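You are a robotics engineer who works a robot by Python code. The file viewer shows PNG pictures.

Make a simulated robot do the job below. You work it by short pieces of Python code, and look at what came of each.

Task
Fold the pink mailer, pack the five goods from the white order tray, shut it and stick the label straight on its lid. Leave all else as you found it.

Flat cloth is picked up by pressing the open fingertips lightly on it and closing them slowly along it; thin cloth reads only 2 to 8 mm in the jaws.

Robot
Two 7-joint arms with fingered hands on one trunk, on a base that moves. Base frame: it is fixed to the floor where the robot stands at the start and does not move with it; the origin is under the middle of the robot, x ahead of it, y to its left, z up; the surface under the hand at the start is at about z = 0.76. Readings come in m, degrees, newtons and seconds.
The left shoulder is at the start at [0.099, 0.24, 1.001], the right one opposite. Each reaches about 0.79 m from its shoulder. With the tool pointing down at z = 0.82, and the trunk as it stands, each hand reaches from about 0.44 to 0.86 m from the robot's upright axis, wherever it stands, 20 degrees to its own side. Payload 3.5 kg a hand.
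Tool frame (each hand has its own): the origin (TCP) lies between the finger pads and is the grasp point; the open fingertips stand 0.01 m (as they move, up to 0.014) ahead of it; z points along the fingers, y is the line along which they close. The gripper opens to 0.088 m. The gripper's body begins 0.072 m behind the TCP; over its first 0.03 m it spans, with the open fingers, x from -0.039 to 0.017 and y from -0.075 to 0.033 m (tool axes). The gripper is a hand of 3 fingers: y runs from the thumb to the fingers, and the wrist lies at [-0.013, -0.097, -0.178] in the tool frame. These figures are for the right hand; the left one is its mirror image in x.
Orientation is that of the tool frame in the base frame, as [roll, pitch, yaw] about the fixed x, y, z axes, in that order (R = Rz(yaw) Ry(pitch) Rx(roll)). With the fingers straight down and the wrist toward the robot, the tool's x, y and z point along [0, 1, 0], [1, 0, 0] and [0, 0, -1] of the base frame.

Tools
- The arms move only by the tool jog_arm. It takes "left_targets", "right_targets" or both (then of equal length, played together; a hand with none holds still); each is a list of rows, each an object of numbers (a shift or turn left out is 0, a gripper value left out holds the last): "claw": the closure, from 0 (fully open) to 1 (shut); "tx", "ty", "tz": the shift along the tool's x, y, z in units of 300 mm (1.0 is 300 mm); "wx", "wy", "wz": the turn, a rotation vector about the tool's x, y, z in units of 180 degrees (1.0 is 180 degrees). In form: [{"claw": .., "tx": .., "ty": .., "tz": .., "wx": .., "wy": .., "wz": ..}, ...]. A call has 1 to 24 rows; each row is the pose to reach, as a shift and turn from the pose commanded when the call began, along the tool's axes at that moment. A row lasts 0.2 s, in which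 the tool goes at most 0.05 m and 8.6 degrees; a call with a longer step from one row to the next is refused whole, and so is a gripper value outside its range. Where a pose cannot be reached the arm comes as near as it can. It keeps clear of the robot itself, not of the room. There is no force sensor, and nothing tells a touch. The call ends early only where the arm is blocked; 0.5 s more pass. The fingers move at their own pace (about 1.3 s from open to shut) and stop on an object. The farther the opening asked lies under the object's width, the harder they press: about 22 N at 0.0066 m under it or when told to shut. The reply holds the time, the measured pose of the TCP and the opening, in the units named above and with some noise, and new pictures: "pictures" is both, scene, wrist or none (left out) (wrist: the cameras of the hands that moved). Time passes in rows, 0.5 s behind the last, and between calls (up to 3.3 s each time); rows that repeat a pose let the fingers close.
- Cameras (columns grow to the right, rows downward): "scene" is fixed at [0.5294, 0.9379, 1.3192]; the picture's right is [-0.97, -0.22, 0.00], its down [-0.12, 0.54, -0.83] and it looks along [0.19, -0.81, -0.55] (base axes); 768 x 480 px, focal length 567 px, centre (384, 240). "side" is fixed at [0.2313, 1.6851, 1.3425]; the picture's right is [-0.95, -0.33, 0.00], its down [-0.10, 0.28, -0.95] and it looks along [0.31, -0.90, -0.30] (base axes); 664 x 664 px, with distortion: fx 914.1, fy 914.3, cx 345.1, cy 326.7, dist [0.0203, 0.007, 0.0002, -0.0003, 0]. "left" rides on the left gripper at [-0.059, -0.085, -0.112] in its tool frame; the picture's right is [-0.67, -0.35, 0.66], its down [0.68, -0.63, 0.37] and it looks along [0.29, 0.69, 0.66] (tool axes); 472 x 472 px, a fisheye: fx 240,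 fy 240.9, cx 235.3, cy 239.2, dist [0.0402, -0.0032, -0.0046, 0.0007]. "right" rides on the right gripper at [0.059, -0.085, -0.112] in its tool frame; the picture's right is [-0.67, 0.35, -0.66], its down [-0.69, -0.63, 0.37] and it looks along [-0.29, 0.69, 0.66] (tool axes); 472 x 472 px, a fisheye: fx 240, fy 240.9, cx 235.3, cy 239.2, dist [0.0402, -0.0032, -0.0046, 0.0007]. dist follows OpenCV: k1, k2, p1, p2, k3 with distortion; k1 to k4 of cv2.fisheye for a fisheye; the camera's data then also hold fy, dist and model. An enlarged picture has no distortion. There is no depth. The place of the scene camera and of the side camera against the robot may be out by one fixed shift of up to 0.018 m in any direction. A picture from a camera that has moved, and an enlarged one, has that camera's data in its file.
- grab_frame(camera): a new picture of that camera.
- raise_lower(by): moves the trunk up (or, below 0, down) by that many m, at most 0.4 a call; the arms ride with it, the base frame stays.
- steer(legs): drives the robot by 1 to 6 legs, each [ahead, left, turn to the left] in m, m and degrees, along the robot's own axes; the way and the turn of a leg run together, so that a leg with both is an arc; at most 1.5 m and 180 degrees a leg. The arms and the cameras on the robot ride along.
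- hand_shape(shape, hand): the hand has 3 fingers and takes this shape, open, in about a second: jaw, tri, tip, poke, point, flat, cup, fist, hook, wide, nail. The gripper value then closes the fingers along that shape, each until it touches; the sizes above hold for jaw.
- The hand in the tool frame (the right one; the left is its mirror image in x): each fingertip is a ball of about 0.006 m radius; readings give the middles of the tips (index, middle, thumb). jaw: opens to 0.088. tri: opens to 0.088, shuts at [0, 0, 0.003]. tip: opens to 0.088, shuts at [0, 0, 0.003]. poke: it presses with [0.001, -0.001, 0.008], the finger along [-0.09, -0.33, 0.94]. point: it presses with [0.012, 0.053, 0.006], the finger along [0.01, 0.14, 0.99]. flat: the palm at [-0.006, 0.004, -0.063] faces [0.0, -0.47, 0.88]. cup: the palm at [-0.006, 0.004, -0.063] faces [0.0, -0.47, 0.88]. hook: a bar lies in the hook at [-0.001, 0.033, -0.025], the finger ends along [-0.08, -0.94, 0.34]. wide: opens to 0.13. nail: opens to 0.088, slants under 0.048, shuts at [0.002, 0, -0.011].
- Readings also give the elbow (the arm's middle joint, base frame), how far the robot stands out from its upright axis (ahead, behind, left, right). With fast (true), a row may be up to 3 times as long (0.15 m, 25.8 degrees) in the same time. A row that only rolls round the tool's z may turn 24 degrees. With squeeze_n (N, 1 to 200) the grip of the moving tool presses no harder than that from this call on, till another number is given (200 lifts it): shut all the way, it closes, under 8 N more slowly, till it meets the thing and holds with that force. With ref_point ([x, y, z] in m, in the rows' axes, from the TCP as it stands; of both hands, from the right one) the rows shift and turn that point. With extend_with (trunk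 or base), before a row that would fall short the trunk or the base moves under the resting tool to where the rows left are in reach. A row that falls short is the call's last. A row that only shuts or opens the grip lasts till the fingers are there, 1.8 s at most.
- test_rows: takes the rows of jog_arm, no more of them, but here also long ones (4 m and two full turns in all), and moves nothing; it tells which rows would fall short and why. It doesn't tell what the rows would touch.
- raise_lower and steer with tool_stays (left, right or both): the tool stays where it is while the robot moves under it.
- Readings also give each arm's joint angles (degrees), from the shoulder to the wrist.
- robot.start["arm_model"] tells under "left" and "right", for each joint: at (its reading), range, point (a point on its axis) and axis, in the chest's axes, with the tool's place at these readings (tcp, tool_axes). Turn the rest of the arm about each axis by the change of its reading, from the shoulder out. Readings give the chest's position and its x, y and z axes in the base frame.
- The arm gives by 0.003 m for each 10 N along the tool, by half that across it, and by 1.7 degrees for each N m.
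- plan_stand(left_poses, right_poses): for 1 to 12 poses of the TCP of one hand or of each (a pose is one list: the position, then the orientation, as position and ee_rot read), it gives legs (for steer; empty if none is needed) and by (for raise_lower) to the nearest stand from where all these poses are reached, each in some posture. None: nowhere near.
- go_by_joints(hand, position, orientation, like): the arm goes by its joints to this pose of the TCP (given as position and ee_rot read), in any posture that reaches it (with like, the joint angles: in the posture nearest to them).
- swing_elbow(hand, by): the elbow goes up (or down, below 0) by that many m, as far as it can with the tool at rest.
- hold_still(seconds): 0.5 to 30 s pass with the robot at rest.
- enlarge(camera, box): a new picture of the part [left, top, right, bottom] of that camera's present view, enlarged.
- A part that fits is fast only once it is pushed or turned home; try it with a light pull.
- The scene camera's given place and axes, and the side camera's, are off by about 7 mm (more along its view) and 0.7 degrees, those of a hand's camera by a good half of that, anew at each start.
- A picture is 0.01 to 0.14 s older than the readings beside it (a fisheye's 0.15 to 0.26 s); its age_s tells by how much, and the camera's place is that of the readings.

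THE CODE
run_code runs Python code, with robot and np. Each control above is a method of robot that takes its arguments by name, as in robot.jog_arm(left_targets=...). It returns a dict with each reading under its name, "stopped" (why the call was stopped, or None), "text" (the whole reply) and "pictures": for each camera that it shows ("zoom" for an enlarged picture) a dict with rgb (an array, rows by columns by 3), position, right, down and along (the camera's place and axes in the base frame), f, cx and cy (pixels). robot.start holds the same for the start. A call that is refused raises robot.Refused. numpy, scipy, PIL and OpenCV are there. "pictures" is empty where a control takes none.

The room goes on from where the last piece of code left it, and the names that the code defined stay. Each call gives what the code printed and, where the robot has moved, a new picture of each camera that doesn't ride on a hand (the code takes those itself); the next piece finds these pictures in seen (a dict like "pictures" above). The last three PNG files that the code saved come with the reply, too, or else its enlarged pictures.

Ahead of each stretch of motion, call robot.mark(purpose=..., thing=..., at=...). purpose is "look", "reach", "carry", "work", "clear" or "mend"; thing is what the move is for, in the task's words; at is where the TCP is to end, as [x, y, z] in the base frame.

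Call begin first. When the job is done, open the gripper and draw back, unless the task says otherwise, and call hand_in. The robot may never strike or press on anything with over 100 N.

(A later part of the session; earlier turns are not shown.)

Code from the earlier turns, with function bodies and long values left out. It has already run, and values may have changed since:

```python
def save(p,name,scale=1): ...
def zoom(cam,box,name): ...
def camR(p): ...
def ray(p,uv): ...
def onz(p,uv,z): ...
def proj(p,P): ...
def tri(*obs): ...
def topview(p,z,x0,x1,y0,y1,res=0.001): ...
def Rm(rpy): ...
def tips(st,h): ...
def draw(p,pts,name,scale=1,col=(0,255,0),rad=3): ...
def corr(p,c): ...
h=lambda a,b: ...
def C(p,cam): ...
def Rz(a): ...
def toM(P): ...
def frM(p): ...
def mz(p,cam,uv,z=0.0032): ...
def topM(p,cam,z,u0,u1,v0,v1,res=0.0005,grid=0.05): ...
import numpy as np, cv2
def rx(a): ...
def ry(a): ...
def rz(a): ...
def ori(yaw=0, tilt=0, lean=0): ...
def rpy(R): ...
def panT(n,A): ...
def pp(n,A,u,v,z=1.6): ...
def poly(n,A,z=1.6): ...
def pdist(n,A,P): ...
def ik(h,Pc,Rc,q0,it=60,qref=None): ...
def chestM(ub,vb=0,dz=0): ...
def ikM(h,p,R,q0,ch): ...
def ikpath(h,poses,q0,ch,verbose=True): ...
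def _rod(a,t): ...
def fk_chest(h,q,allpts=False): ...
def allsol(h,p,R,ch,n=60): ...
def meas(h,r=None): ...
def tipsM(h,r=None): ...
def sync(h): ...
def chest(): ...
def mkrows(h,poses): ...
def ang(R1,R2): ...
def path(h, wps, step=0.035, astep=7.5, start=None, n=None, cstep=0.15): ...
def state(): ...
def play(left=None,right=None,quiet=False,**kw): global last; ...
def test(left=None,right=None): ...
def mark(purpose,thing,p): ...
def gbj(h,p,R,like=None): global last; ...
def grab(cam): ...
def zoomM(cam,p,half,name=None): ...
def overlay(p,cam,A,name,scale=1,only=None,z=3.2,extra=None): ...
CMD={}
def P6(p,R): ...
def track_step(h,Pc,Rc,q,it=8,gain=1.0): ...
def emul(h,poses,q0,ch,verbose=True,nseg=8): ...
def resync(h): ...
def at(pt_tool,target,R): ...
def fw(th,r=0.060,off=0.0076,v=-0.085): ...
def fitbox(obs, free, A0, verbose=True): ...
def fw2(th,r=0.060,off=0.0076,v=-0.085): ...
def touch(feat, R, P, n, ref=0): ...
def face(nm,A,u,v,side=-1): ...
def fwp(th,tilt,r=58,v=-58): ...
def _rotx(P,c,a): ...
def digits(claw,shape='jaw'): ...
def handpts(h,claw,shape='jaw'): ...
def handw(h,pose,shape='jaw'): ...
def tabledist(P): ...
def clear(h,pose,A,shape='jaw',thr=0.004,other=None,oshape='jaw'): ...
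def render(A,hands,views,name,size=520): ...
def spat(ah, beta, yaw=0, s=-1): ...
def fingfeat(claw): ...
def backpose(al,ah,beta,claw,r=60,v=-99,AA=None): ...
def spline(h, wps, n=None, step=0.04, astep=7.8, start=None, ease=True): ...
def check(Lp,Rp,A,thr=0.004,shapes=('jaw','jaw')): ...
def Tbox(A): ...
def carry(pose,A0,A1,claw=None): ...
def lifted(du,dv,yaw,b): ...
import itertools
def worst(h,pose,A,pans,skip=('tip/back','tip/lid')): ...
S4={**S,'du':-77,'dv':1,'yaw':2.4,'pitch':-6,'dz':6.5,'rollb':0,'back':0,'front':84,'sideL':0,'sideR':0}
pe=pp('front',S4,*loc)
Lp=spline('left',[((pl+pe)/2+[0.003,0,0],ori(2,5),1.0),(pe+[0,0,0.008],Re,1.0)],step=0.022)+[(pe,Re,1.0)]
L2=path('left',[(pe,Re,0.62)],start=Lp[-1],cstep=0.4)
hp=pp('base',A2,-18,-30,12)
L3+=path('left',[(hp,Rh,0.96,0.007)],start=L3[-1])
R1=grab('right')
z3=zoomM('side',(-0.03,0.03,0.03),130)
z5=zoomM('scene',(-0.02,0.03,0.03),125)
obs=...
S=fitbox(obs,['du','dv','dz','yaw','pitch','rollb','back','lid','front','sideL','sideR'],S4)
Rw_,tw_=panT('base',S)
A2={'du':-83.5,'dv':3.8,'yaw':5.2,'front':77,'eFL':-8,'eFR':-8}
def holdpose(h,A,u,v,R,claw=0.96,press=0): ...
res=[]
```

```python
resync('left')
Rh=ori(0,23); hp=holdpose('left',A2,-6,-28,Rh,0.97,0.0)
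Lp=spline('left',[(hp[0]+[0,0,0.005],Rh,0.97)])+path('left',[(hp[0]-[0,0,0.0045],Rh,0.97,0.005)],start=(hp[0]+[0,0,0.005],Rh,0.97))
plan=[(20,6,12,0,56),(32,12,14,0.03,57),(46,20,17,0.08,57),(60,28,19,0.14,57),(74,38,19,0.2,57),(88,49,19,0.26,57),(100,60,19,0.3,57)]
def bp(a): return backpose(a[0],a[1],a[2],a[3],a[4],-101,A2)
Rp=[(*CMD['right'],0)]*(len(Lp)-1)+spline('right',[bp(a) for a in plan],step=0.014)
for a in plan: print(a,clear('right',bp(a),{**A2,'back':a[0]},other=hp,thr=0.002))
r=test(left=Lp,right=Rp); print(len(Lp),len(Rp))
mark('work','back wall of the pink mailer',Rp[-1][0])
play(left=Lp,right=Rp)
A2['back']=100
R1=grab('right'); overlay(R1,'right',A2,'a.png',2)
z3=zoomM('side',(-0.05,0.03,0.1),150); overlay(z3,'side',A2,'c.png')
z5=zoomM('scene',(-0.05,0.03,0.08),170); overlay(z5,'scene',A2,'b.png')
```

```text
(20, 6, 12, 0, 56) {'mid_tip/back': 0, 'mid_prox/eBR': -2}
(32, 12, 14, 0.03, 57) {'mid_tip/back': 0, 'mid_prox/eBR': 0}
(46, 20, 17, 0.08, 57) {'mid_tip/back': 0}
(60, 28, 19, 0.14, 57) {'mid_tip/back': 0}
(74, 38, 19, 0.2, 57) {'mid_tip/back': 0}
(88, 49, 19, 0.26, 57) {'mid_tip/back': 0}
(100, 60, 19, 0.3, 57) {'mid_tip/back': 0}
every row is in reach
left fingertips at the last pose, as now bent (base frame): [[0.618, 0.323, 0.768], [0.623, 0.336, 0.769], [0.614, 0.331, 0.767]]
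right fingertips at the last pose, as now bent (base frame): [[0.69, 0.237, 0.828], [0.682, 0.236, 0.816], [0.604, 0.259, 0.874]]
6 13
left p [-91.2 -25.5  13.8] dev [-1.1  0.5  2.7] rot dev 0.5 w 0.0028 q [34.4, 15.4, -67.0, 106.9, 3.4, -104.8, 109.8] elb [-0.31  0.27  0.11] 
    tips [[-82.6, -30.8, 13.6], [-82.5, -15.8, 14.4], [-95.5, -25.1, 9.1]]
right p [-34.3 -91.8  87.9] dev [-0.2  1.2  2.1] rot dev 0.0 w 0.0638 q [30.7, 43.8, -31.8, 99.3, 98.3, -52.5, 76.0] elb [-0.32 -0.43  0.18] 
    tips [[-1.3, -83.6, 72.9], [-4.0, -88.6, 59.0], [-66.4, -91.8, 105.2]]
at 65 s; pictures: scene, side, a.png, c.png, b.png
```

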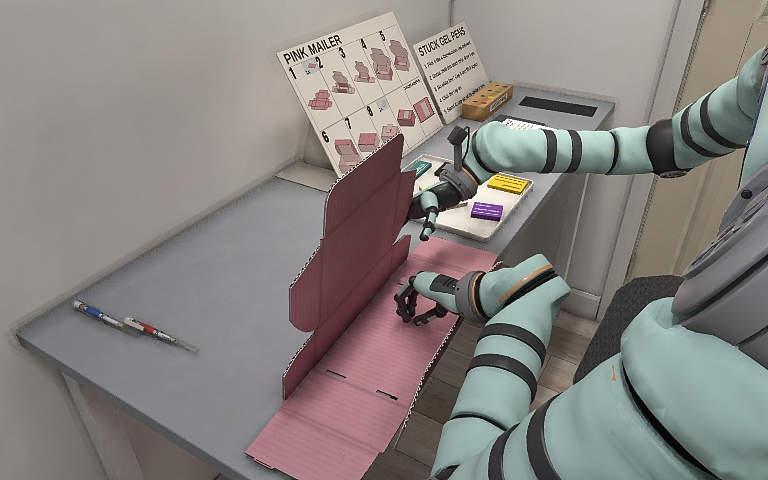

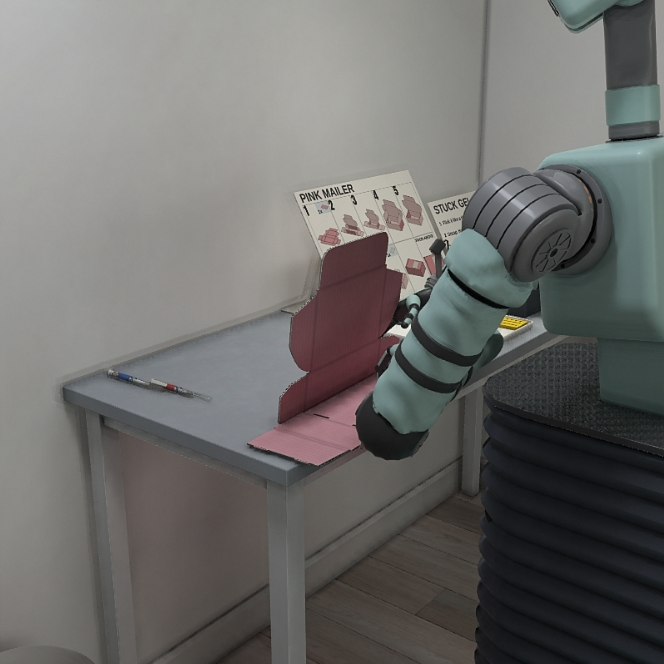

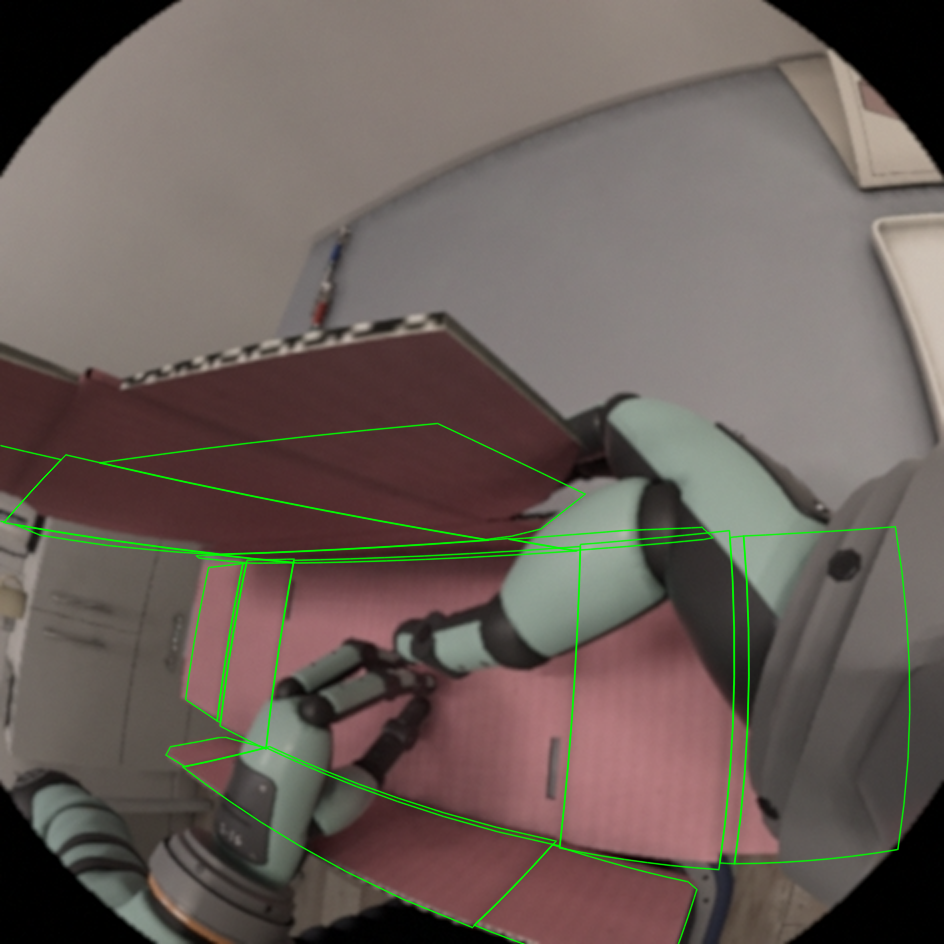

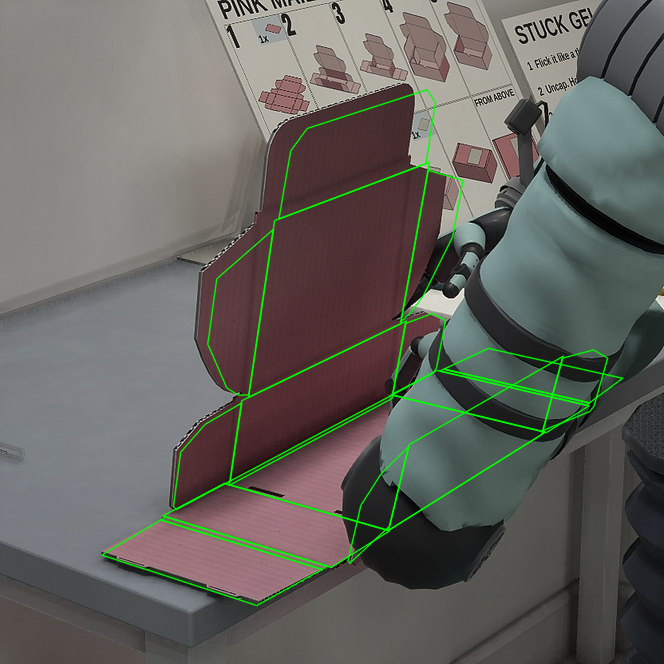

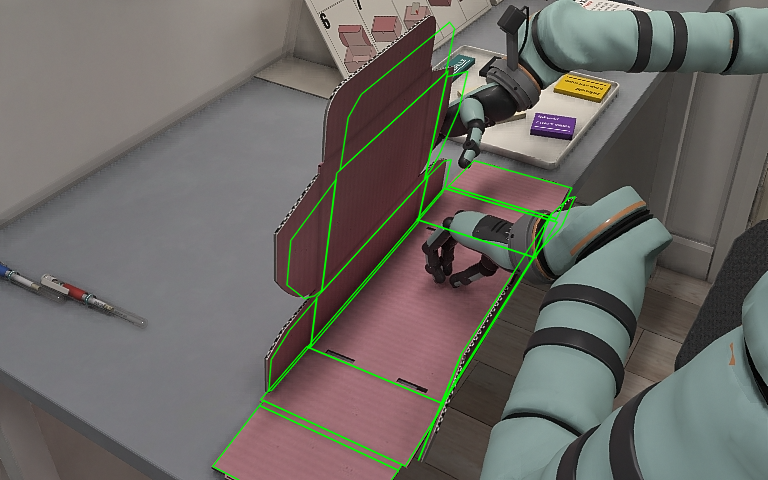

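```python
plan=[(112,72,19,0.33,56),(124,83,20,0.35,55),(134,92,21,0.35,54),(141,98,22,0.35,53.5),(144,100,22,0.35,53.5)]
for a in plan: print(a,clear('right',bp(a),{**A2,'back':a[0],'lid':-max(0,a[0]-128)*1.8},other=hp,thr=0.002))
Lp=path('left',[(CMD['left'][0]-[0,0,0.002],None,None)])
Rp=path('right',[bp(a) for a in plan],astep=8.4)
r=test(left=Lp,right=Rp)
mark('work','back wall of the pink mailer',Rp[-1][0])
play(left=Lp,right=Rp)
A3={**A2,'back':140,'lid':-20}
R1=grab('right'); overlay(R1,'right',A3,'a.png',2)
z3=zoomM('side',(-0.05,0.03,0.1),150); overlay(z3,'side',A3,'c.png')
z5=zoomM('scene',(-0.05,0.03,0.08),170); overlay(z5,'scene',A3,'b.png')
```

```text
(112, 72, 19, 0.33, 56) {'mid_tip/back': 0}
(124, 83, 20, 0.35, 55) {'mid_tip/back': 0}
(134, 92, 21, 0.35, 54) {'mid_tip/back': 0}
(141, 98, 22, 0.35, 53.5) {'mid_tip/back': 0}
(144, 100, 22, 0.35, 53.5) {'mid_tip/back': 0}
every row is in reach
left fingertips at the last pose, as now bent (base frame): [[0.623, 0.321, 0.766], [0.628, 0.334, 0.767], [0.612, 0.331, 0.762]]
right fingertips at the last pose, as now bent (base frame): [[0.638, 0.255, 0.815], [0.642, 0.247, 0.804], [0.569, 0.271, 0.798]]
left p [-92.6 -26.3   8.6] dev [-2.5 -0.3 -0.5] rot dev 0.6 w 0.0044 q [34.3, 15.4, -67.6, 106.2, 2.7, -104.2, 110.4] elb [-0.31  0.27  0.12] 
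    tips [[-86.9, -31.4, 8.5], [-89.1, -17.2, 8.5], [-94.2, -26.6, 8.7]]
right p [-78.4 -95.6  48.6] dev [0.7 1.1 6.1] rot dev 0.7 w 0.0596 q [7.9, 29.6, -20.5, 102.1, 104.0, -34.0, 6.2] elb [-0.43 -0.39  0.11] 
    tips [[-45.5, -87.0, 57.7], [-40.6, -91.7, 46.7], [-113.3, -95.5, 41.5]]
at 67 s; pictures: scene, side, a.png, c.png, b.png
```

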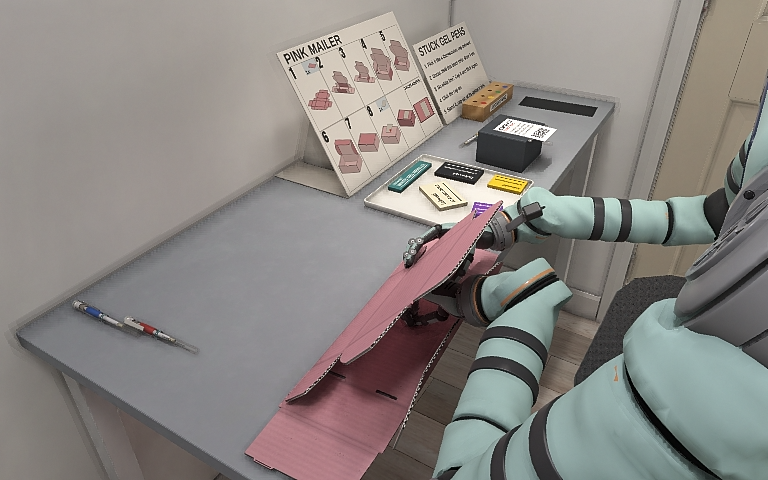

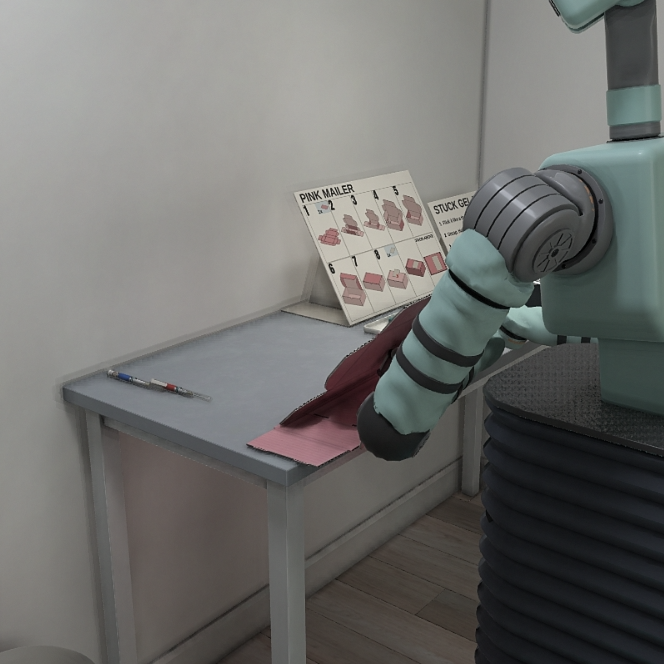

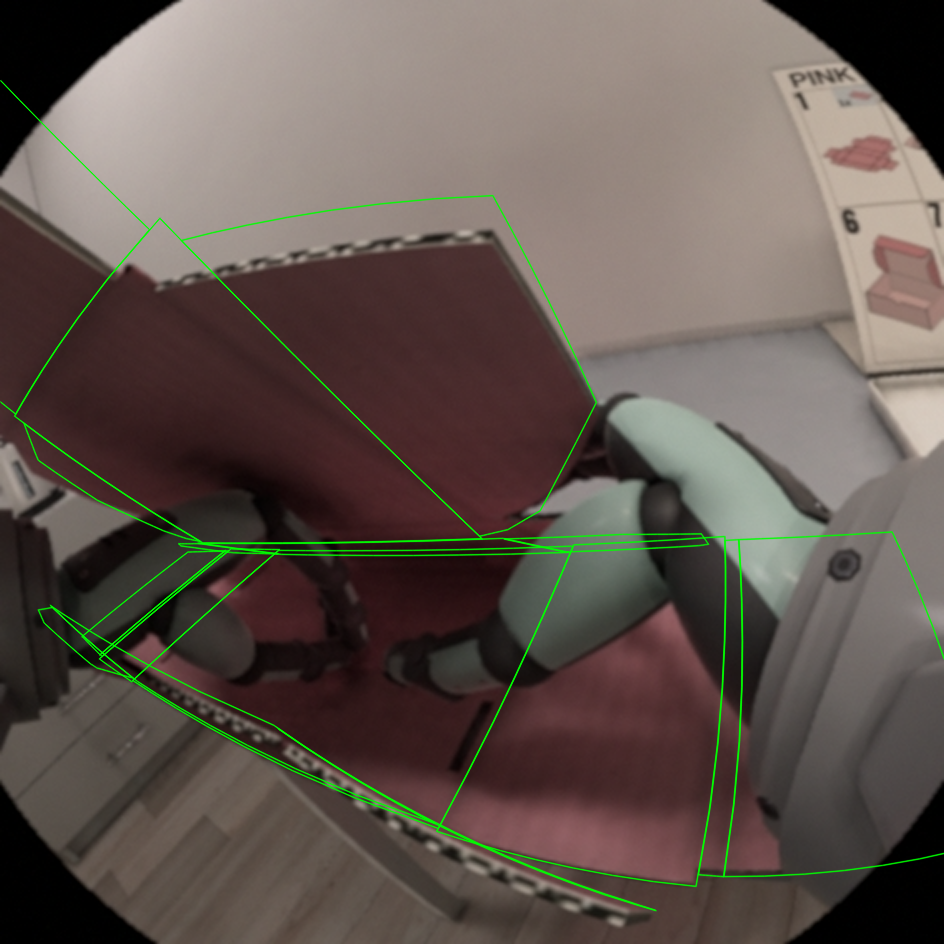

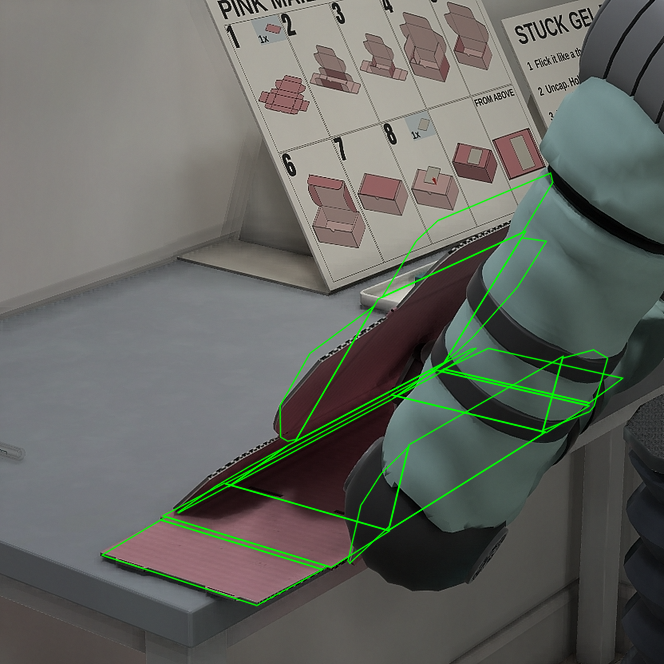

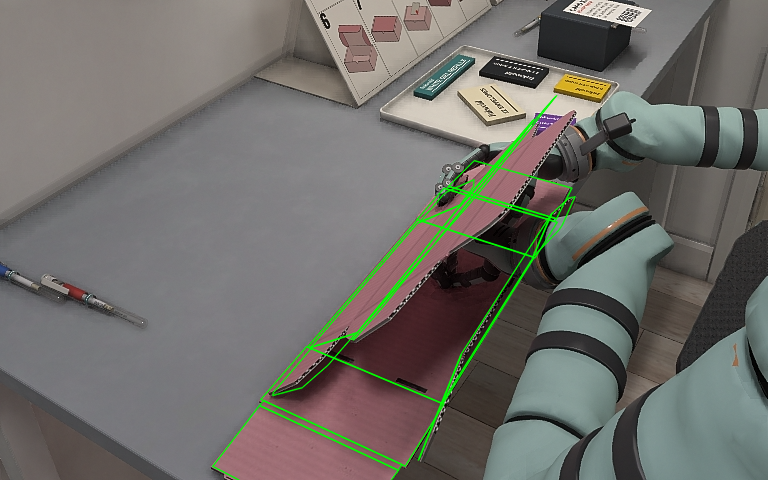

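```python
Ao=fitbox([(z5,'scene',(272,395),'eBL',(77.5,173.5,1.6)),(z5,'scene',(300,385),'eBL',(120.7,173.5,1.6)),(z3,'side',(205,478),'eBL',(120.7,173.5,1.6)),(z3,'side',(175,508),'eBL',(77.5,173.5,1.6)),(R1,'right',h(492,234),'wingR',(247.5,-159,1.6)),(R1,'right',h(128,268),'lid',(275,-100,1.6)),(z5,'scene',(355,341),'wingL',(199,159,1.6))],['back','lid','eBL'],{**A2,'back':135})
last=robot.hold_still(seconds=7); state()
plan=[(130,90,21,0.35,55),(112,76,20,0.35,56),(94,62,19,0.35,57),(76,50,19,0.35,57),(60,40,19,0.35,57),(48,34,19,0.35,57)]
Rp=path('right',[bp(a) for a in plan],astep=8.4)
mark('clear','back wall of the pink mailer',Rp[-1][0])
play(right=Rp)
A3={**A2,'back':62,'lid':-5}
R1=grab('right'); overlay(R1,'right',A3,'a.png',2)
z3=zoomM('side',(-0.03,0.03,0.1),150); overlay(z3,'side',A3,'c.png')
z5=zoomM('scene',(-0.03,0.03,0.08),170); overlay(z5,'scene',A3,'b.png')
```

```text
{'du': -83.5, 'dv': 3.8, 'yaw': 5.2, 'front': 77, 'eFL': -8, 'eFR': -8, 'back': 139.3, 'lid': -12.6, 'eBL': -1.8} [-2.2 -3.3 -1.4 -1.7  6.4  2.7 -0.4 -0.6 -5.8 -1.9 -3.1 -2.7  2.8  2.2]
left p [-92.6 -25.6   9.5] dev [-2.5  0.3  0.4] rot dev 0.7 w 0.0052 q [34.3, 15.5, -67.8, 106.0, 2.4, -104.0, 110.6] elb [-0.31  0.27  0.11] 
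    tips [[-86.6, -31.6, 8.0], [-87.4, -16.7, 9.6], [-93.2, -25.7, 10.4]]
right p [-76.7 -95.5  49.2] dev [2.4 1.1 6.7] rot dev 0.8 w 0.058 q [7.8, 29.5, -20.3, 102.2, 104.2, -34.0, 5.8] elb [-0.43 -0.39  0.11] 
    tips [[-43.8, -87.0, 58.4], [-41.5, -93.2, 46.1], [-111.6, -95.5, 42.0]]
left p [-89.8 -24.4  11.9] dev [0.3 1.5 2.8] rot dev 0.6 w 0.0018 q [34.4, 15.4, -67.2, 106.6, 3.0, -104.6, 110.1] elb [-0.31  0.27  0.11] 
    tips [[-80.4, -29.4, 12.1], [-82.3, -15.7, 11.5], [-90.2, -24.6, 10.9]]
right p [ 27.9 -85.2  75. ] dev [0.4 2.3 2. ] rot dev 0.3 w 0.0584 q [50.9, 38.5, -41.7, 70.6, 121.5, -72.8, 87.4] elb [-0.23 -0.38  0.22] 
    tips [[49.1, -77.5, 48.0], [40.2, -84.1, 41.3], [7.5, -84.1, 104.2]]
at 77 s; pictures: scene, side, a.png, c.png, b.png
```

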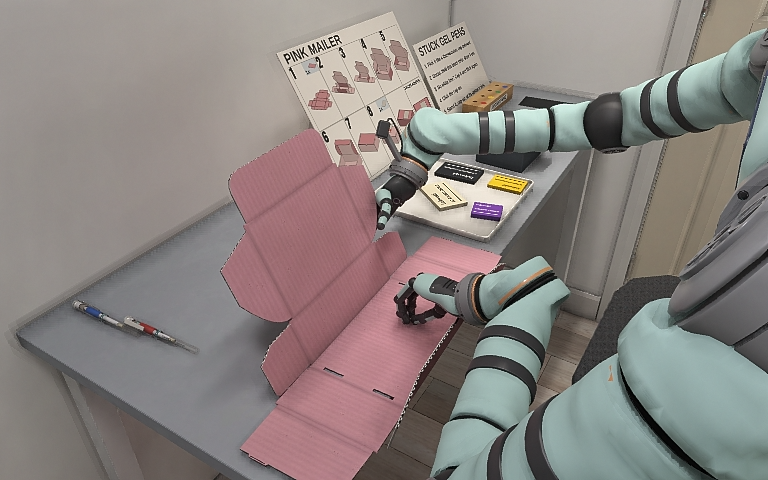

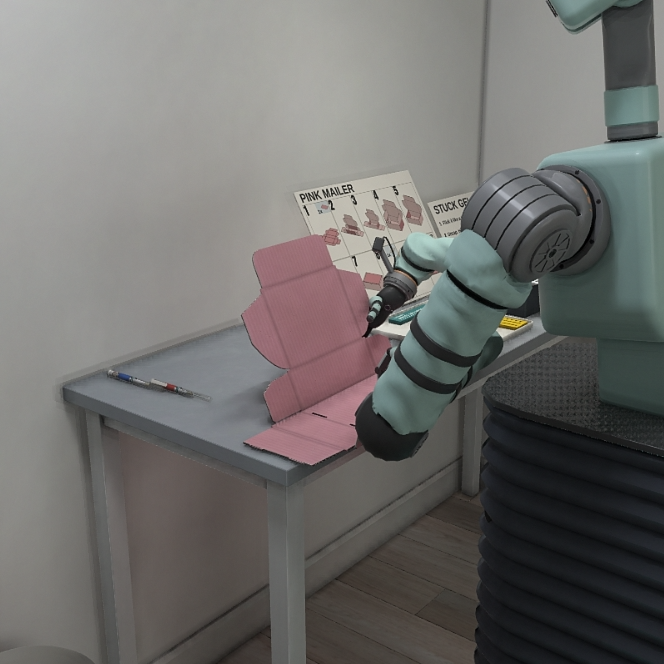

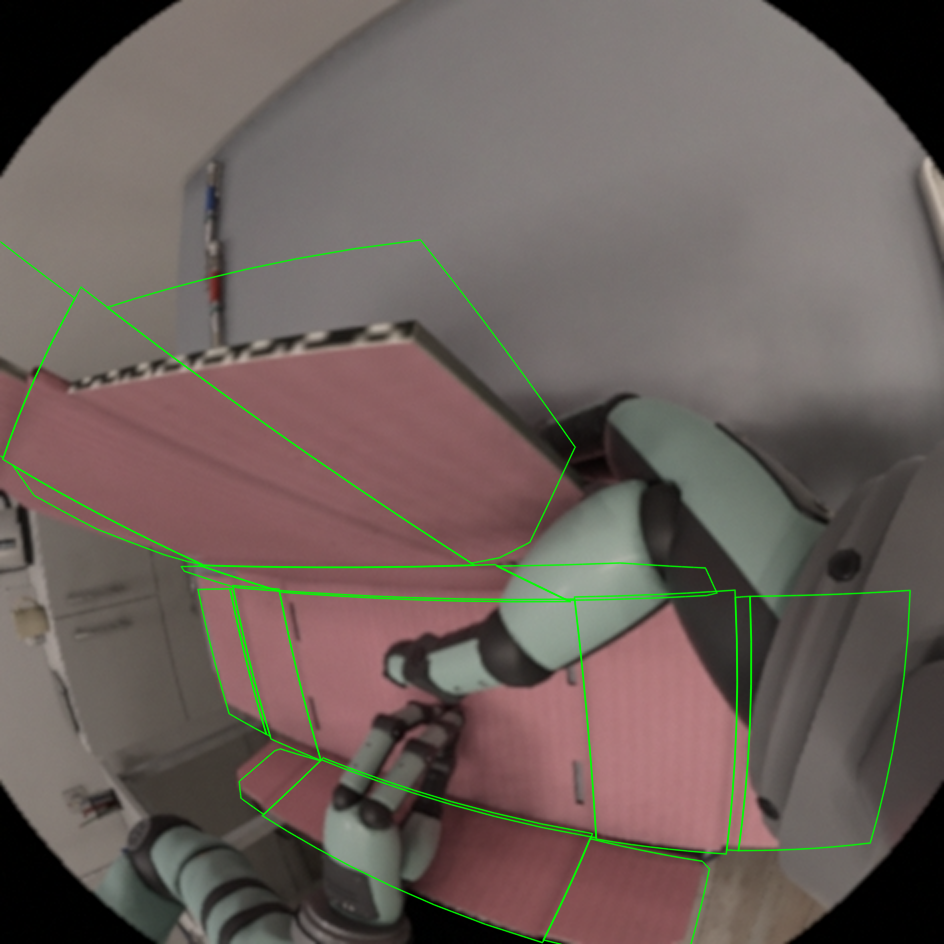

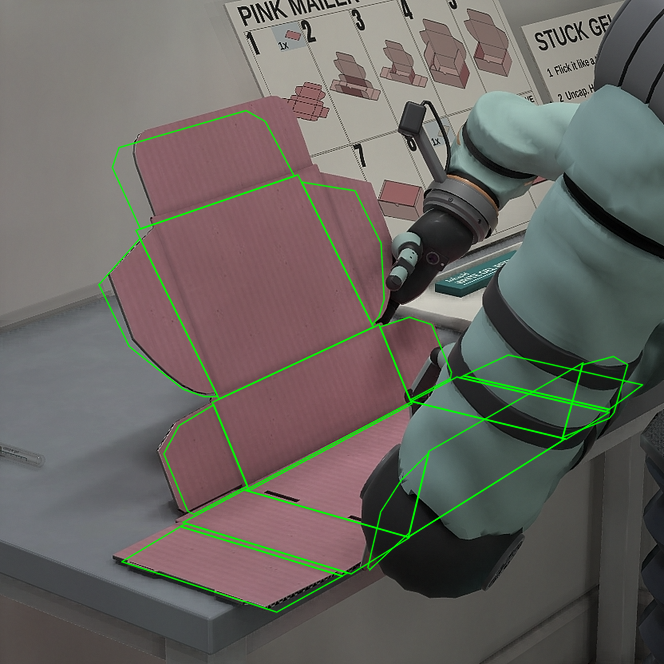

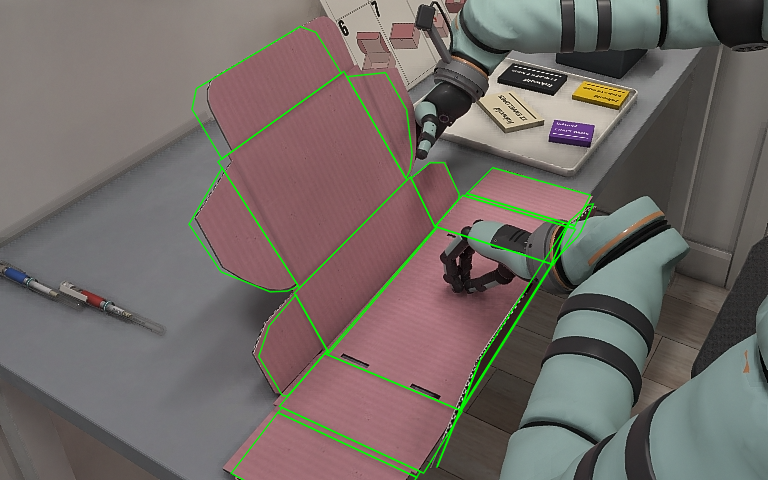

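```python
obs=[(z5,'scene',(355,360),'base',(37,104.5,3.2)),(z5,'scene',(425,391),'base',(-37,104.5,3.2)),(z5,'scene',(224,470),'rollL',(64,253,3.2)),(z5,'scene',(493,169),'rollR',(64,-253,3.2)),(z5,'scene',(591,195),'rollR',(-64,-253,3.2)),(z5,'scene',(254,353),'eBL',(120.7,173.5,1.6)),(z5,'scene',(196,221),'wingL',(247.5,159,1.6)),(z5,'scene',(297,291),'back',(139,100,1.6)),
(z3,'side',(113,555),'rollL',(64,253,3.2)),(z3,'side',(272,608),'rollL',(-64,253,3.2)),(z3,'side',(283,497),'base',(37,104.5,3.2)),(z3,'side',(158,451),'eBL',(120.7,173.5,1.6)),(z3,'side',(110,274),'wingL',(247.5,159,1.6)),(z3,'side',(213,398),'back',(139,100,1.6)),(z3,'side',(152,219),'lid',(275,100,1.6)),
(R1,'right',h(415,325),'wingR',(247.5,-159,1.6)),(R1,'right',h(578,782),'base',(-37,-104.5,3.2)),(R1,'right',h(295,622),'base',(37,104.5,3.2)),(R1,'right',h(314,714),'base',(-37,104.5,3.2)),(R1,'right',h(237,773),'eFL',(-120.7,173.5,1.6))]
B=fitbox(obs,['du','dv','dz','yaw','pitch','back','lid','eBL','wingR','wingL','eFL'],{**A2,'back':64})
def press(h,nm,A,uv,R,claw,side=-1,ref=None,shape='jaw'):
    # place the hand so that it just touches panel nm, the reference point (tool frame) over uv
    n,P,r=handpts(h,claw,shape); P=P@R.T; F,nn=face(nm,A,*uv,side=side)
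    ref=np.zeros(3) if ref is None else np.array(ref); p0=F-R@ref; d=0.06
    for i in range(60):
        dd=pdist(nm,A,p0+nn*d+P)-r; m=dd.min()
        if m<2e-4 or d<-0.03: break
        d-=m
    k=dd.argmin(); Rp_,tp_=panT(nm,A); loc=((p0+nn*d+P[k])*1000-tp_)@Rp_
    return (p0+nn*d,R,claw),n[k],np.round(loc)
```

```text
{'du': -80.2, 'dv': 3.7, 'yaw': 4.4, 'front': 77, 'eFL': -6.3, 'eFR': -8, 'back': 62.5, 'dz': -0.7, 'pitch': 0.2, 'lid': 4.0, 'eBL': 0.8, 'wingR': -0.5, 'wingL': -0.7} [ 0.2 -0.1  0.4 -1.1  1.2 -1.1 -0.4 -1.8 -1.3  0.1  0.1  0.1  1.3 -2.3 -1.7 -5.5  2.   4.1 -4.7  1.7 -0.9 -0.4  0.3  1.1 -0.3  2.5  1.   0.1  0.6  1.7 -0.8
 -0.1  1.6  2.3 -1.4  2.7 -0.4  2.2 -0.6  0.4]
at 77 s; pictures: none, as the robot has not moved
```

```python
B.update(dz=0,pitch=0,wingR=0,wingL=0)
CL=0.97
LH=holdpose('left',B,10,45,ori(-55,4),CL)
print(np.round(LH[0],3),clear('left',LH,B))
def earstep(h,nm,A,phi,R,hh=30,s=50,other=None,claw=CL):
    sg=1 if nm[2]=='L' else -1; t=-1 if nm[1]=='F' else 1; AA={**A,nm:phi}
    ps,part,loc=press(h,nm,AA,(t*(70+hh),sg*(107.5+s)),R,claw,ref=(0,0,0.002))
    c=clear(h,ps,AA,thr=0.005,other=other); c={k:v for k,v in c.items() if not k.endswith(nm)}
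    return ps,part,(abs(loc[0])-70,abs(loc[1])-107.5),c
for phi,opts in[(0,[spat(45,25),spat(60,30),spat(75,40),spat(62,45)]),(35,[spat(75,35),spat(90,40),ori(20,0,35),ori(45,10,25)]),(70,[spat(100,40),ori(30,15,30),ori(60,30,10)]),(105,[ori(30,25,20),ori(50,35,0),ori(30,30,30)]),(135,[ori(30,35,10),ori(45,35,-10),ori(15,35,15)]),(160,[ori(20,35,5),ori(45,30,-20),ori(0,35,15),ori(70,15,-35)])]:
    for R in opts:
        ps,part,loc,c=earstep('right','eBR',B,phi,R,other=LH); print(phi,np.round(rpy(R)),np.round(ps[0],3),part,loc,c)
print()
for phi,opts in[(0,[ori(90,10,-25),ori(70,20,-15),ori(100,20,-30)]),(45,[ori(90,25,-20),ori(80,30,-10)]),(90,[ori(90,35,0),ori(80,30,10)]),(130,[ori(90,25,20),ori(70,20,25)]),(160,[ori(90,10,25),ori(70,5,25),ori(90,15,15)])]:
    for R in opts:
        ps,part,loc,c=earstep('right','eFR',{**B,'eBR':85},phi,R,other=LH); print(phi,np.round(rpy(R)),np.round(ps[0],3),part,loc,c)
```

```text
[-0.076  0.05   0.013] {'ix_tip/base': 1, 'mid_tip/base': 1, 'th_tip/base': 0, 'th_tip/table': 3}
0 [-113.  -40.   33.] [ 0.033 -0.147  0.02 ] th_prox (np.float64(41.0), np.float64(65.5)) {'mid_prox/table': -8, 'mid_midl/table': -8, 'mid_tip/table': -1}
0 [-131.  -49.   49.] [ 0.036 -0.147  0.019] th_prox (np.float64(40.0), np.float64(64.5)) {'mid_prox/table': 0, 'mid_midl/table': -2, 'mid_tip/table': 0}
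0 [-157.  -48.   73.] [ 0.04  -0.147  0.017] th_prox (np.float64(45.0), np.float64(68.5)) {'mid_midl/table': 1, 'mid_tip/table': 0}
0 [-143.  -39.   65.] [ 0.038 -0.147  0.018] th_prox (np.float64(50.0), np.float64(67.5)) {'mid_midl/table': 0, 'mid_tip/table': 1}
35 [-155.  -52.   70.] [ 0.001 -0.149  0.037] th_tip (np.float64(28.0), np.float64(53.5)) {}
35 [180. -50.  90.] [ 0.002 -0.15   0.037] th_prox (np.float64(35.0), np.float64(69.5)) {}
35 [-180.  -35.  110.] [ 0.001 -0.148  0.038] th_prox (np.float64(39.0), np.float64(68.5)) {}
35 [170. -25. 135.] [-0.001 -0.147  0.039] th_prox (np.float64(39.0), np.float64(69.5)) {}
70 [165. -49. 102.] [-0.025 -0.129  0.049] th_tip (np.float64(24.0), np.float64(55.5)) {}
70 [165. -30. 120.] [-0.024 -0.13   0.05 ] ix_tip (np.float64(35.0), np.float64(45.5)) {}
70 [150. -10. 150.] [-0.021 -0.137  0.048] ix_midl (np.float64(46.0), np.float64(50.5)) {}
105 [155. -20. 120.] [-0.035 -0.103  0.054] ix_midl (np.float64(49.0), np.float64(49.5)) {}
105 [145.   0. 140.] [-0.036 -0.106  0.054] ix_midl (np.float64(46.0), np.float64(58.5)) {}
105 [150. -30. 120.] [-0.035 -0.102  0.054] ix_tip (np.float64(36.0), np.float64(49.5)) {}
135 [145. -10. 120.] [-0.031 -0.075  0.051] ix_tip (np.float64(35.0), np.float64(53.5)) {}
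135 [145.  10. 135.] [-0.031 -0.075  0.051] ix_midl (np.float64(44.0), np.float64(63.5)) {}
135 [145. -15. 105.] [-0.031 -0.075  0.051] ix_tip (np.float64(36.0), np.float64(51.5)) {}
160 [145.  -5. 110.] [-0.018 -0.057  0.043] ix_tip (np.float64(35.0), np.float64(54.5)) {}
160 [150.  20. 135.] [-0.019 -0.057  0.044] mid_tip (np.float64(40.0), np.float64(46.5)) {'cam/front': -6, 'cam/eFR': -1}
160 [145. -15.  90.] [-0.019 -0.057  0.043] ix_tip (np.float64(37.0), np.float64(51.5)) {}
160 [165.  35. 160.] [-0.02  -0.057  0.044] mid_tip (np.float64(40.0), np.float64(52.5)) {'cam/eFR': -2}

0 [170.  25. 180.] [-0.162 -0.161  0.029] mid_midl (np.float64(42.0), np.float64(33.5)) {}
0 [160.  15. 160.] [-0.17  -0.162  0.027] mid_prox (np.float64(67.0), np.float64(32.5)) {}
0 [ 160.   30. -170.] [-0.16  -0.161  0.029] mid_tip (np.float64(34.0), np.float64(41.5)) {}
45 [155.  20. 180.] [-0.127 -0.161  0.037] mid_midl (np.float64(58.0), np.float64(44.5)) {}
45 [150.  10. 170.] [-0.129 -0.163  0.036] mid_midl (np.float64(58.0), np.float64(52.5)) {}
90 [145.   0. 180.] [-0.098 -0.126  0.044] mid_midl (np.float64(44.0), np.float64(63.5)) {}
90 [150. -10. 170.] [-0.098 -0.127  0.044] ix_midl (np.float64(46.0), np.float64(53.5)) {}
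130 [155. -20. 180.] [-0.102 -0.087  0.043] ix_midl (np.float64(45.0), np.float64(60.5)) {}
130 [160. -25. 160.] [-0.104 -0.085  0.043] ix_tip (np.float64(33.0), np.float64(55.5)) {}
160 [170. -25. 180.] [-0.122 -0.065  0.039] ix_tip (np.float64(33.0), np.float64(55.5)) {}
160 [175. -25. 160.] [-0.124 -0.065  0.039] ix_tip (np.float64(32.0), np.float64(57.5)) {}
160 [165. -15. 180.] [-0.122 -0.065  0.039] ix_tip (np.float64(33.0), np.float64(55.5)) {}
at 77 s; pictures: none, as the robot has not moved
```

```python
def fref(h,claw):
    D=digits(claw); r=(D['ix'][3]+D['mid'][3])/2000
    if h=='left': r[0]*=-1
    return r
def earstep(h,nm,A,phi,R,claw,hh,s,other=None,verbose=True):
    sg=1 if nm[2]=='L' else -1; t=-1 if nm[1]=='F' else 1; AA={**A,nm:phi}
    ps,part,loc=press(h,nm,AA,(t*(70+hh),sg*(107.5+s)),R,claw,ref=fref(h,claw))
    c=clear(h,ps,AA,thr=0.004,other=other); c={k:v for k,v in c.items() if not k.endswith(nm)}
    if verbose: print(phi,np.round(ps[0],3),part,(float(abs(loc[0])-70),float(abs(loc[1])-107.5)),c)
    return ps
EB=[(-8,spat(58,30),0.35,47,46),(25,spat(72,35),0.4,43,48),(58,spat(92,42),0.5,38,48),(90,ori(25,18,35),0.7,34,48),(115,ori(25,28,25),0.85,32,48),(140,ori(20,35,12),0.9,30,48),(166,ori(12,36,8),0.9,28,48)]
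W=[earstep('right','eBR',{**B,'back':62.5+d},*a,other=LH) for a,d in zip(EB,(0,0,0,0,0,-2,-4))]
pL=CMD['left'][0]; Lh=holdpose('left',B,10,45,ori(-55,4),CL)
Lp=spline('left',[(pL+[0,0.005,0.022],ori(-5,18),CL),(Lh[0]+[0,0,0.016],Lh[1],CL)])
Lp+=path('left',[(Lh[0]+[0,0,0.003],None,None),(Lh[0]-[0,0,0.0045],None,None)],start=Lp[-1])
Rp=spline('right',[W[0]],n=5); Rp+=[Rp[-1]]*(len(Lp)-len(Rp))
check(Lp,Rp,B,thr=0.003)
R2=spline('right',W[1:],start=W[0],step=0.02)
print(len(Lp),len(R2)); r=test(left=Lp,right=Rp+R2)
```

```text
-8 [ 0.055 -0.13   0.033] th_prox (64.0, 47.5) {'mid_midl/table': 0, 'mid_tip/table': 1}
25 [ 0.025 -0.165  0.036] th_tip (35.0, 70.5) {}
58 [-0.04  -0.136  0.053] ix_tip (43.0, 47.5) {}
90 [-0.047 -0.118  0.053] ix_tip (36.0, 51.5) {}
115 [-0.044 -0.093  0.05 ] ix_tip (33.0, 53.5) {}
140 [-0.034 -0.07   0.044] ix_tip (30.0, 54.5) {}
166 [-0.018 -0.053  0.032] ix_tip (28.0, 55.5) {'wrist/front': -4, 'cam/front': -4, 'wrist/eFR': -3}
3 L {} R {'th_prox/eBR': 0, 'th_tip/eBR': 0}
4 L {} R {'th_prox/eBR': -5, 'th_tip/eBR': -6, 'mid_midl/table': 0, 'mid_tip/table': 1}
5 L {} R {'th_prox/eBR': -5, 'th_tip/eBR': -6, 'mid_midl/table': 0, 'mid_tip/table': 1}
6 L {} R {'th_prox/eBR': -5, 'th_tip/eBR': -6, 'mid_midl/table': 0, 'mid_tip/table': 1}
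7 L {} R {'th_prox/eBR': -5, 'th_tip/eBR': -6, 'mid_midl/table': 0, 'mid_tip/table': 1}
8 L {} R {'th_prox/eBR': -5, 'th_tip/eBR': -6, 'mid_midl/table': 0, 'mid_tip/table': 1}
9 L {'ix_tip/base': -4, 'mid_tip/base': -3, 'th_tip/base': -4, 'ix_tip/table': 0, 'mid_tip/table': 0, 'th_tip/table': -1} R {'th_prox/eBR': -5, 'th_tip/eBR': -6, 'mid_midl/table': 0, 'mid_tip/table': 1}
10 14
every row is in reach
left fingertips at the last pose, as now bent (base frame): [[0.654, 0.386, 0.762], [0.667, 0.391, 0.763], [0.657, 0.396, 0.765]]
right fingertips at the last pose, as now bent (base frame): [[0.705, 0.275, 0.814], [0.702, 0.262, 0.813], [0.649, 0.285, 0.773]]
at 77 s; pictures: scene, side
```

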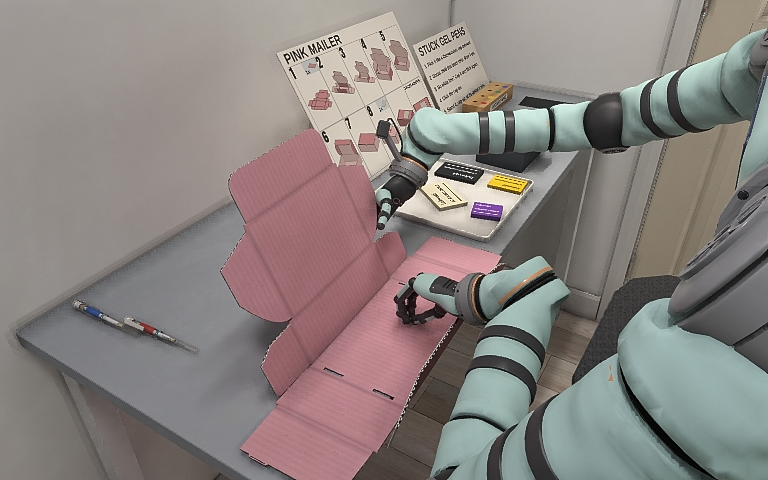

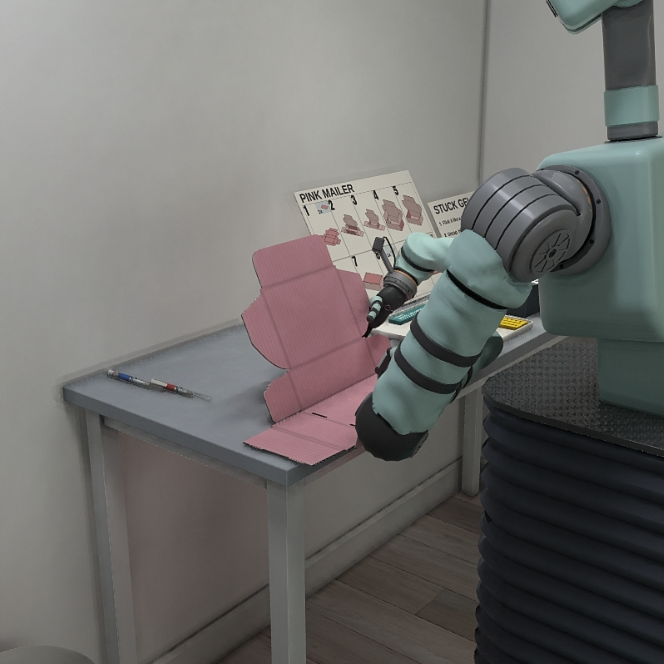

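```python
def press(h,nm,A,uv,R,claw,side=-1,ref=None,shape='jaw',only=None):
    n,P,r=handpts(h,claw,shape); P=P@R.T
    if only:
        k=[i for i,a in enumerate(n) if a.startswith(only)]; n=[n[i] for i in k]; P=P[k]; r=r[k]
    F,nn=face(nm,A,*uv,side=side); ref=np.zeros(3) if ref is None else np.array(ref); p0=F-R@ref; d=0.06
    for i in range(60):
        dd=pdist(nm,A,p0+nn*d+P)-r; m=dd.min()
        if m<2e-4 or d<-0.03: break
        d-=m
    k=dd.argmin(); Rp_,tp_=panT(nm,A); loc=((p0+nn*d+P[k])*1000-tp_)@Rp_
    return (p0+nn*d,R,claw),n[k],np.round(loc)
def earstep(h,nm,A,phi,R,claw,hh,s,other=None,verbose=True,only=('ix_tip','mid_tip','ix_midl','mid_midl')):
    sg=1 if nm[2]=='L' else -1; t=-1 if nm[1]=='F' else 1; AA={**A,nm:phi}
    ps,part,loc=press(h,nm,AA,(t*(70+hh),sg*(107.5+s)),R,claw,ref=fref(h,claw),only=only)
    c=clear(h,ps,AA,thr=0.004,other=other); c={k:v for k,v in c.items() if not(k.endswith(nm) and k.startswith(only))}
    if verbose: print(phi,np.round(ps[0],3),part,(float(abs(loc[0])-70),float(abs(loc[1])-107.5)),c)
    return ps
EB=[(-8,spat(56,28),0.35,48,44),(25,spat(72,33),0.4,43,48),(58,spat(92,42),0.5,38,48),(90,ori(25,18,35),0.7,34,48),(115,ori(25,26,25),0.85,32,48),(140,ori(20,28,15),0.9,30,48),(166,ori(12,27,12),0.9,28,48)]
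W=[earstep('right','eBR',{**B,'back':62.5+d},*a,other=LH) for a,d in zip(EB,(0,0,0,0,0,-2,-4))]
Rp=spline('right',[W[0]],n=5); Rp+=[Rp[-1]]*(len(Lp)-len(Rp))
check(Lp,Rp,B,thr=0.003)
R2=spline('right',W[1:],start=W[0],step=0.02)
print(len(Lp),len(R2)); r=test(left=Lp,right=Rp+R2)
```

```text
-8 [ 0.009 -0.139  0.059] mid_tip (42.0, 46.5) {}
25 [-0.018 -0.146  0.058] ix_tip (49.0, 45.5) {}
58 [-0.04  -0.136  0.053] ix_tip (43.0, 47.5) {}
90 [-0.047 -0.118  0.053] ix_tip (36.0, 51.5) {}
115 [-0.044 -0.093  0.051] ix_tip (33.0, 53.5) {}
140 [-0.034 -0.07   0.045] ix_tip (30.0, 54.5) {}
166 [-0.018 -0.054  0.034] ix_tip (28.0, 55.5) {}
9 L {'ix_tip/base': -4, 'mid_tip/base': -3, 'th_tip/base': -4, 'ix_tip/table': 0, 'mid_tip/table': 0, 'th_tip/table': -1} R {}
10 13
every row is in reach
left fingertips at the last pose, as now bent (base frame): [[0.654, 0.386, 0.762], [0.667, 0.391, 0.763], [0.657, 0.396, 0.765]]
right fingertips at the last pose, as now bent (base frame): [[0.707, 0.275, 0.811], [0.705, 0.261, 0.809], [0.645, 0.286, 0.779]]
at 77 s; pictures: scene, side
```

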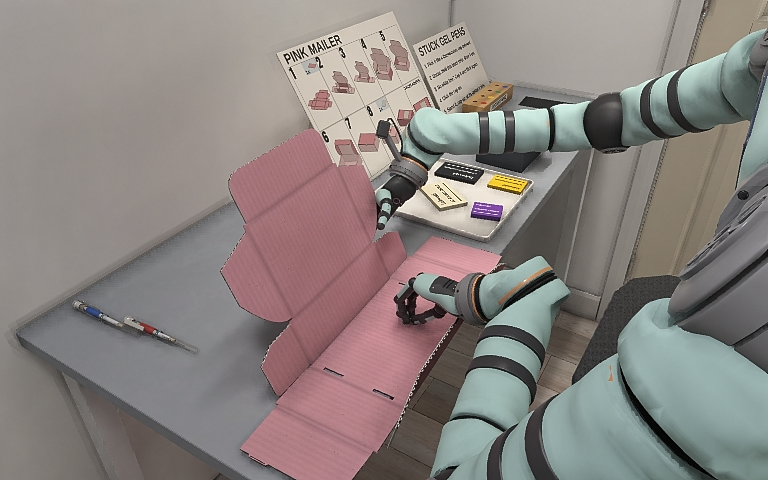

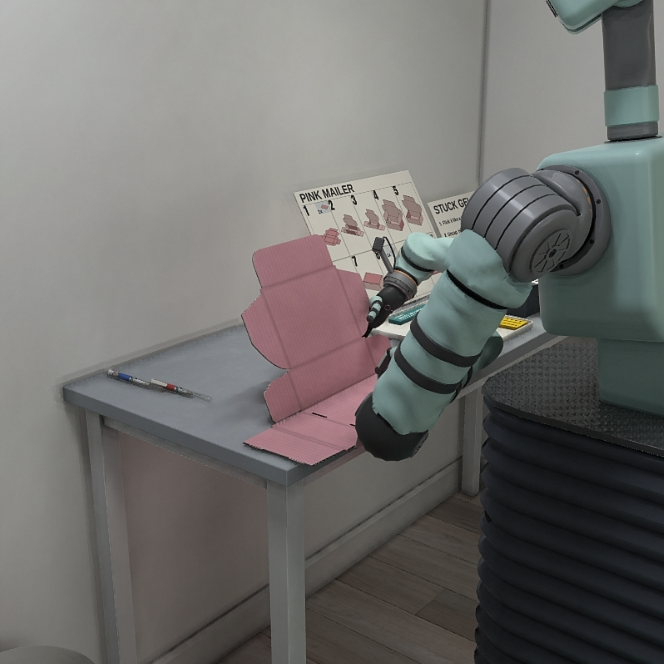

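```python
mark('reach','back right ear of the pink mailer',W[0][0])
play(left=Lp,right=Rp,quiet=True)
mark('work','back right ear of the pink mailer',W[-1][0])
play(right=R2)
A3={**B,'eBR':160}
L1=grab('left'); overlay(L1,'left',A3,'a.png',2)
R1=grab('right'); overlay(R1,'right',A3,'c.png',2)
z5=zoomM('scene',(-0.03,-0.05,0.06),100); overlay(z5,'scene',A3,'b.png')
```

```text
left p [-79.   50.7  11.9] dev [-2.9  0.3  3.3] rot dev 0.5 w 0.0053 q [61.5, 50.9, -79.7, 109.9, 51.6, -42.6, 44.3] elb [-0.22  0.4   0.28] 
    tips [[-78.6, 41.3, 8.7], [-67.8, 50.1, 9.1], [-82.7, 56.0, 10.3]]
right p [-18.7 -60.2  46.7] dev [-0.5 -6.6 12.7] rot dev 2.9 w 0.0167 q [14.2, 12.7, -28.5, 110.9, 5.0, -54.0, 54.5] elb [-0.4  -0.3   0.08] 
    tips [[-6.2, -53.8, 52.1], [-4.6, -66.3, 47.6], [-17.6, -57.0, 53.7]]
at 83 s; pictures: scene, side, a.png, c.png, b.png
```

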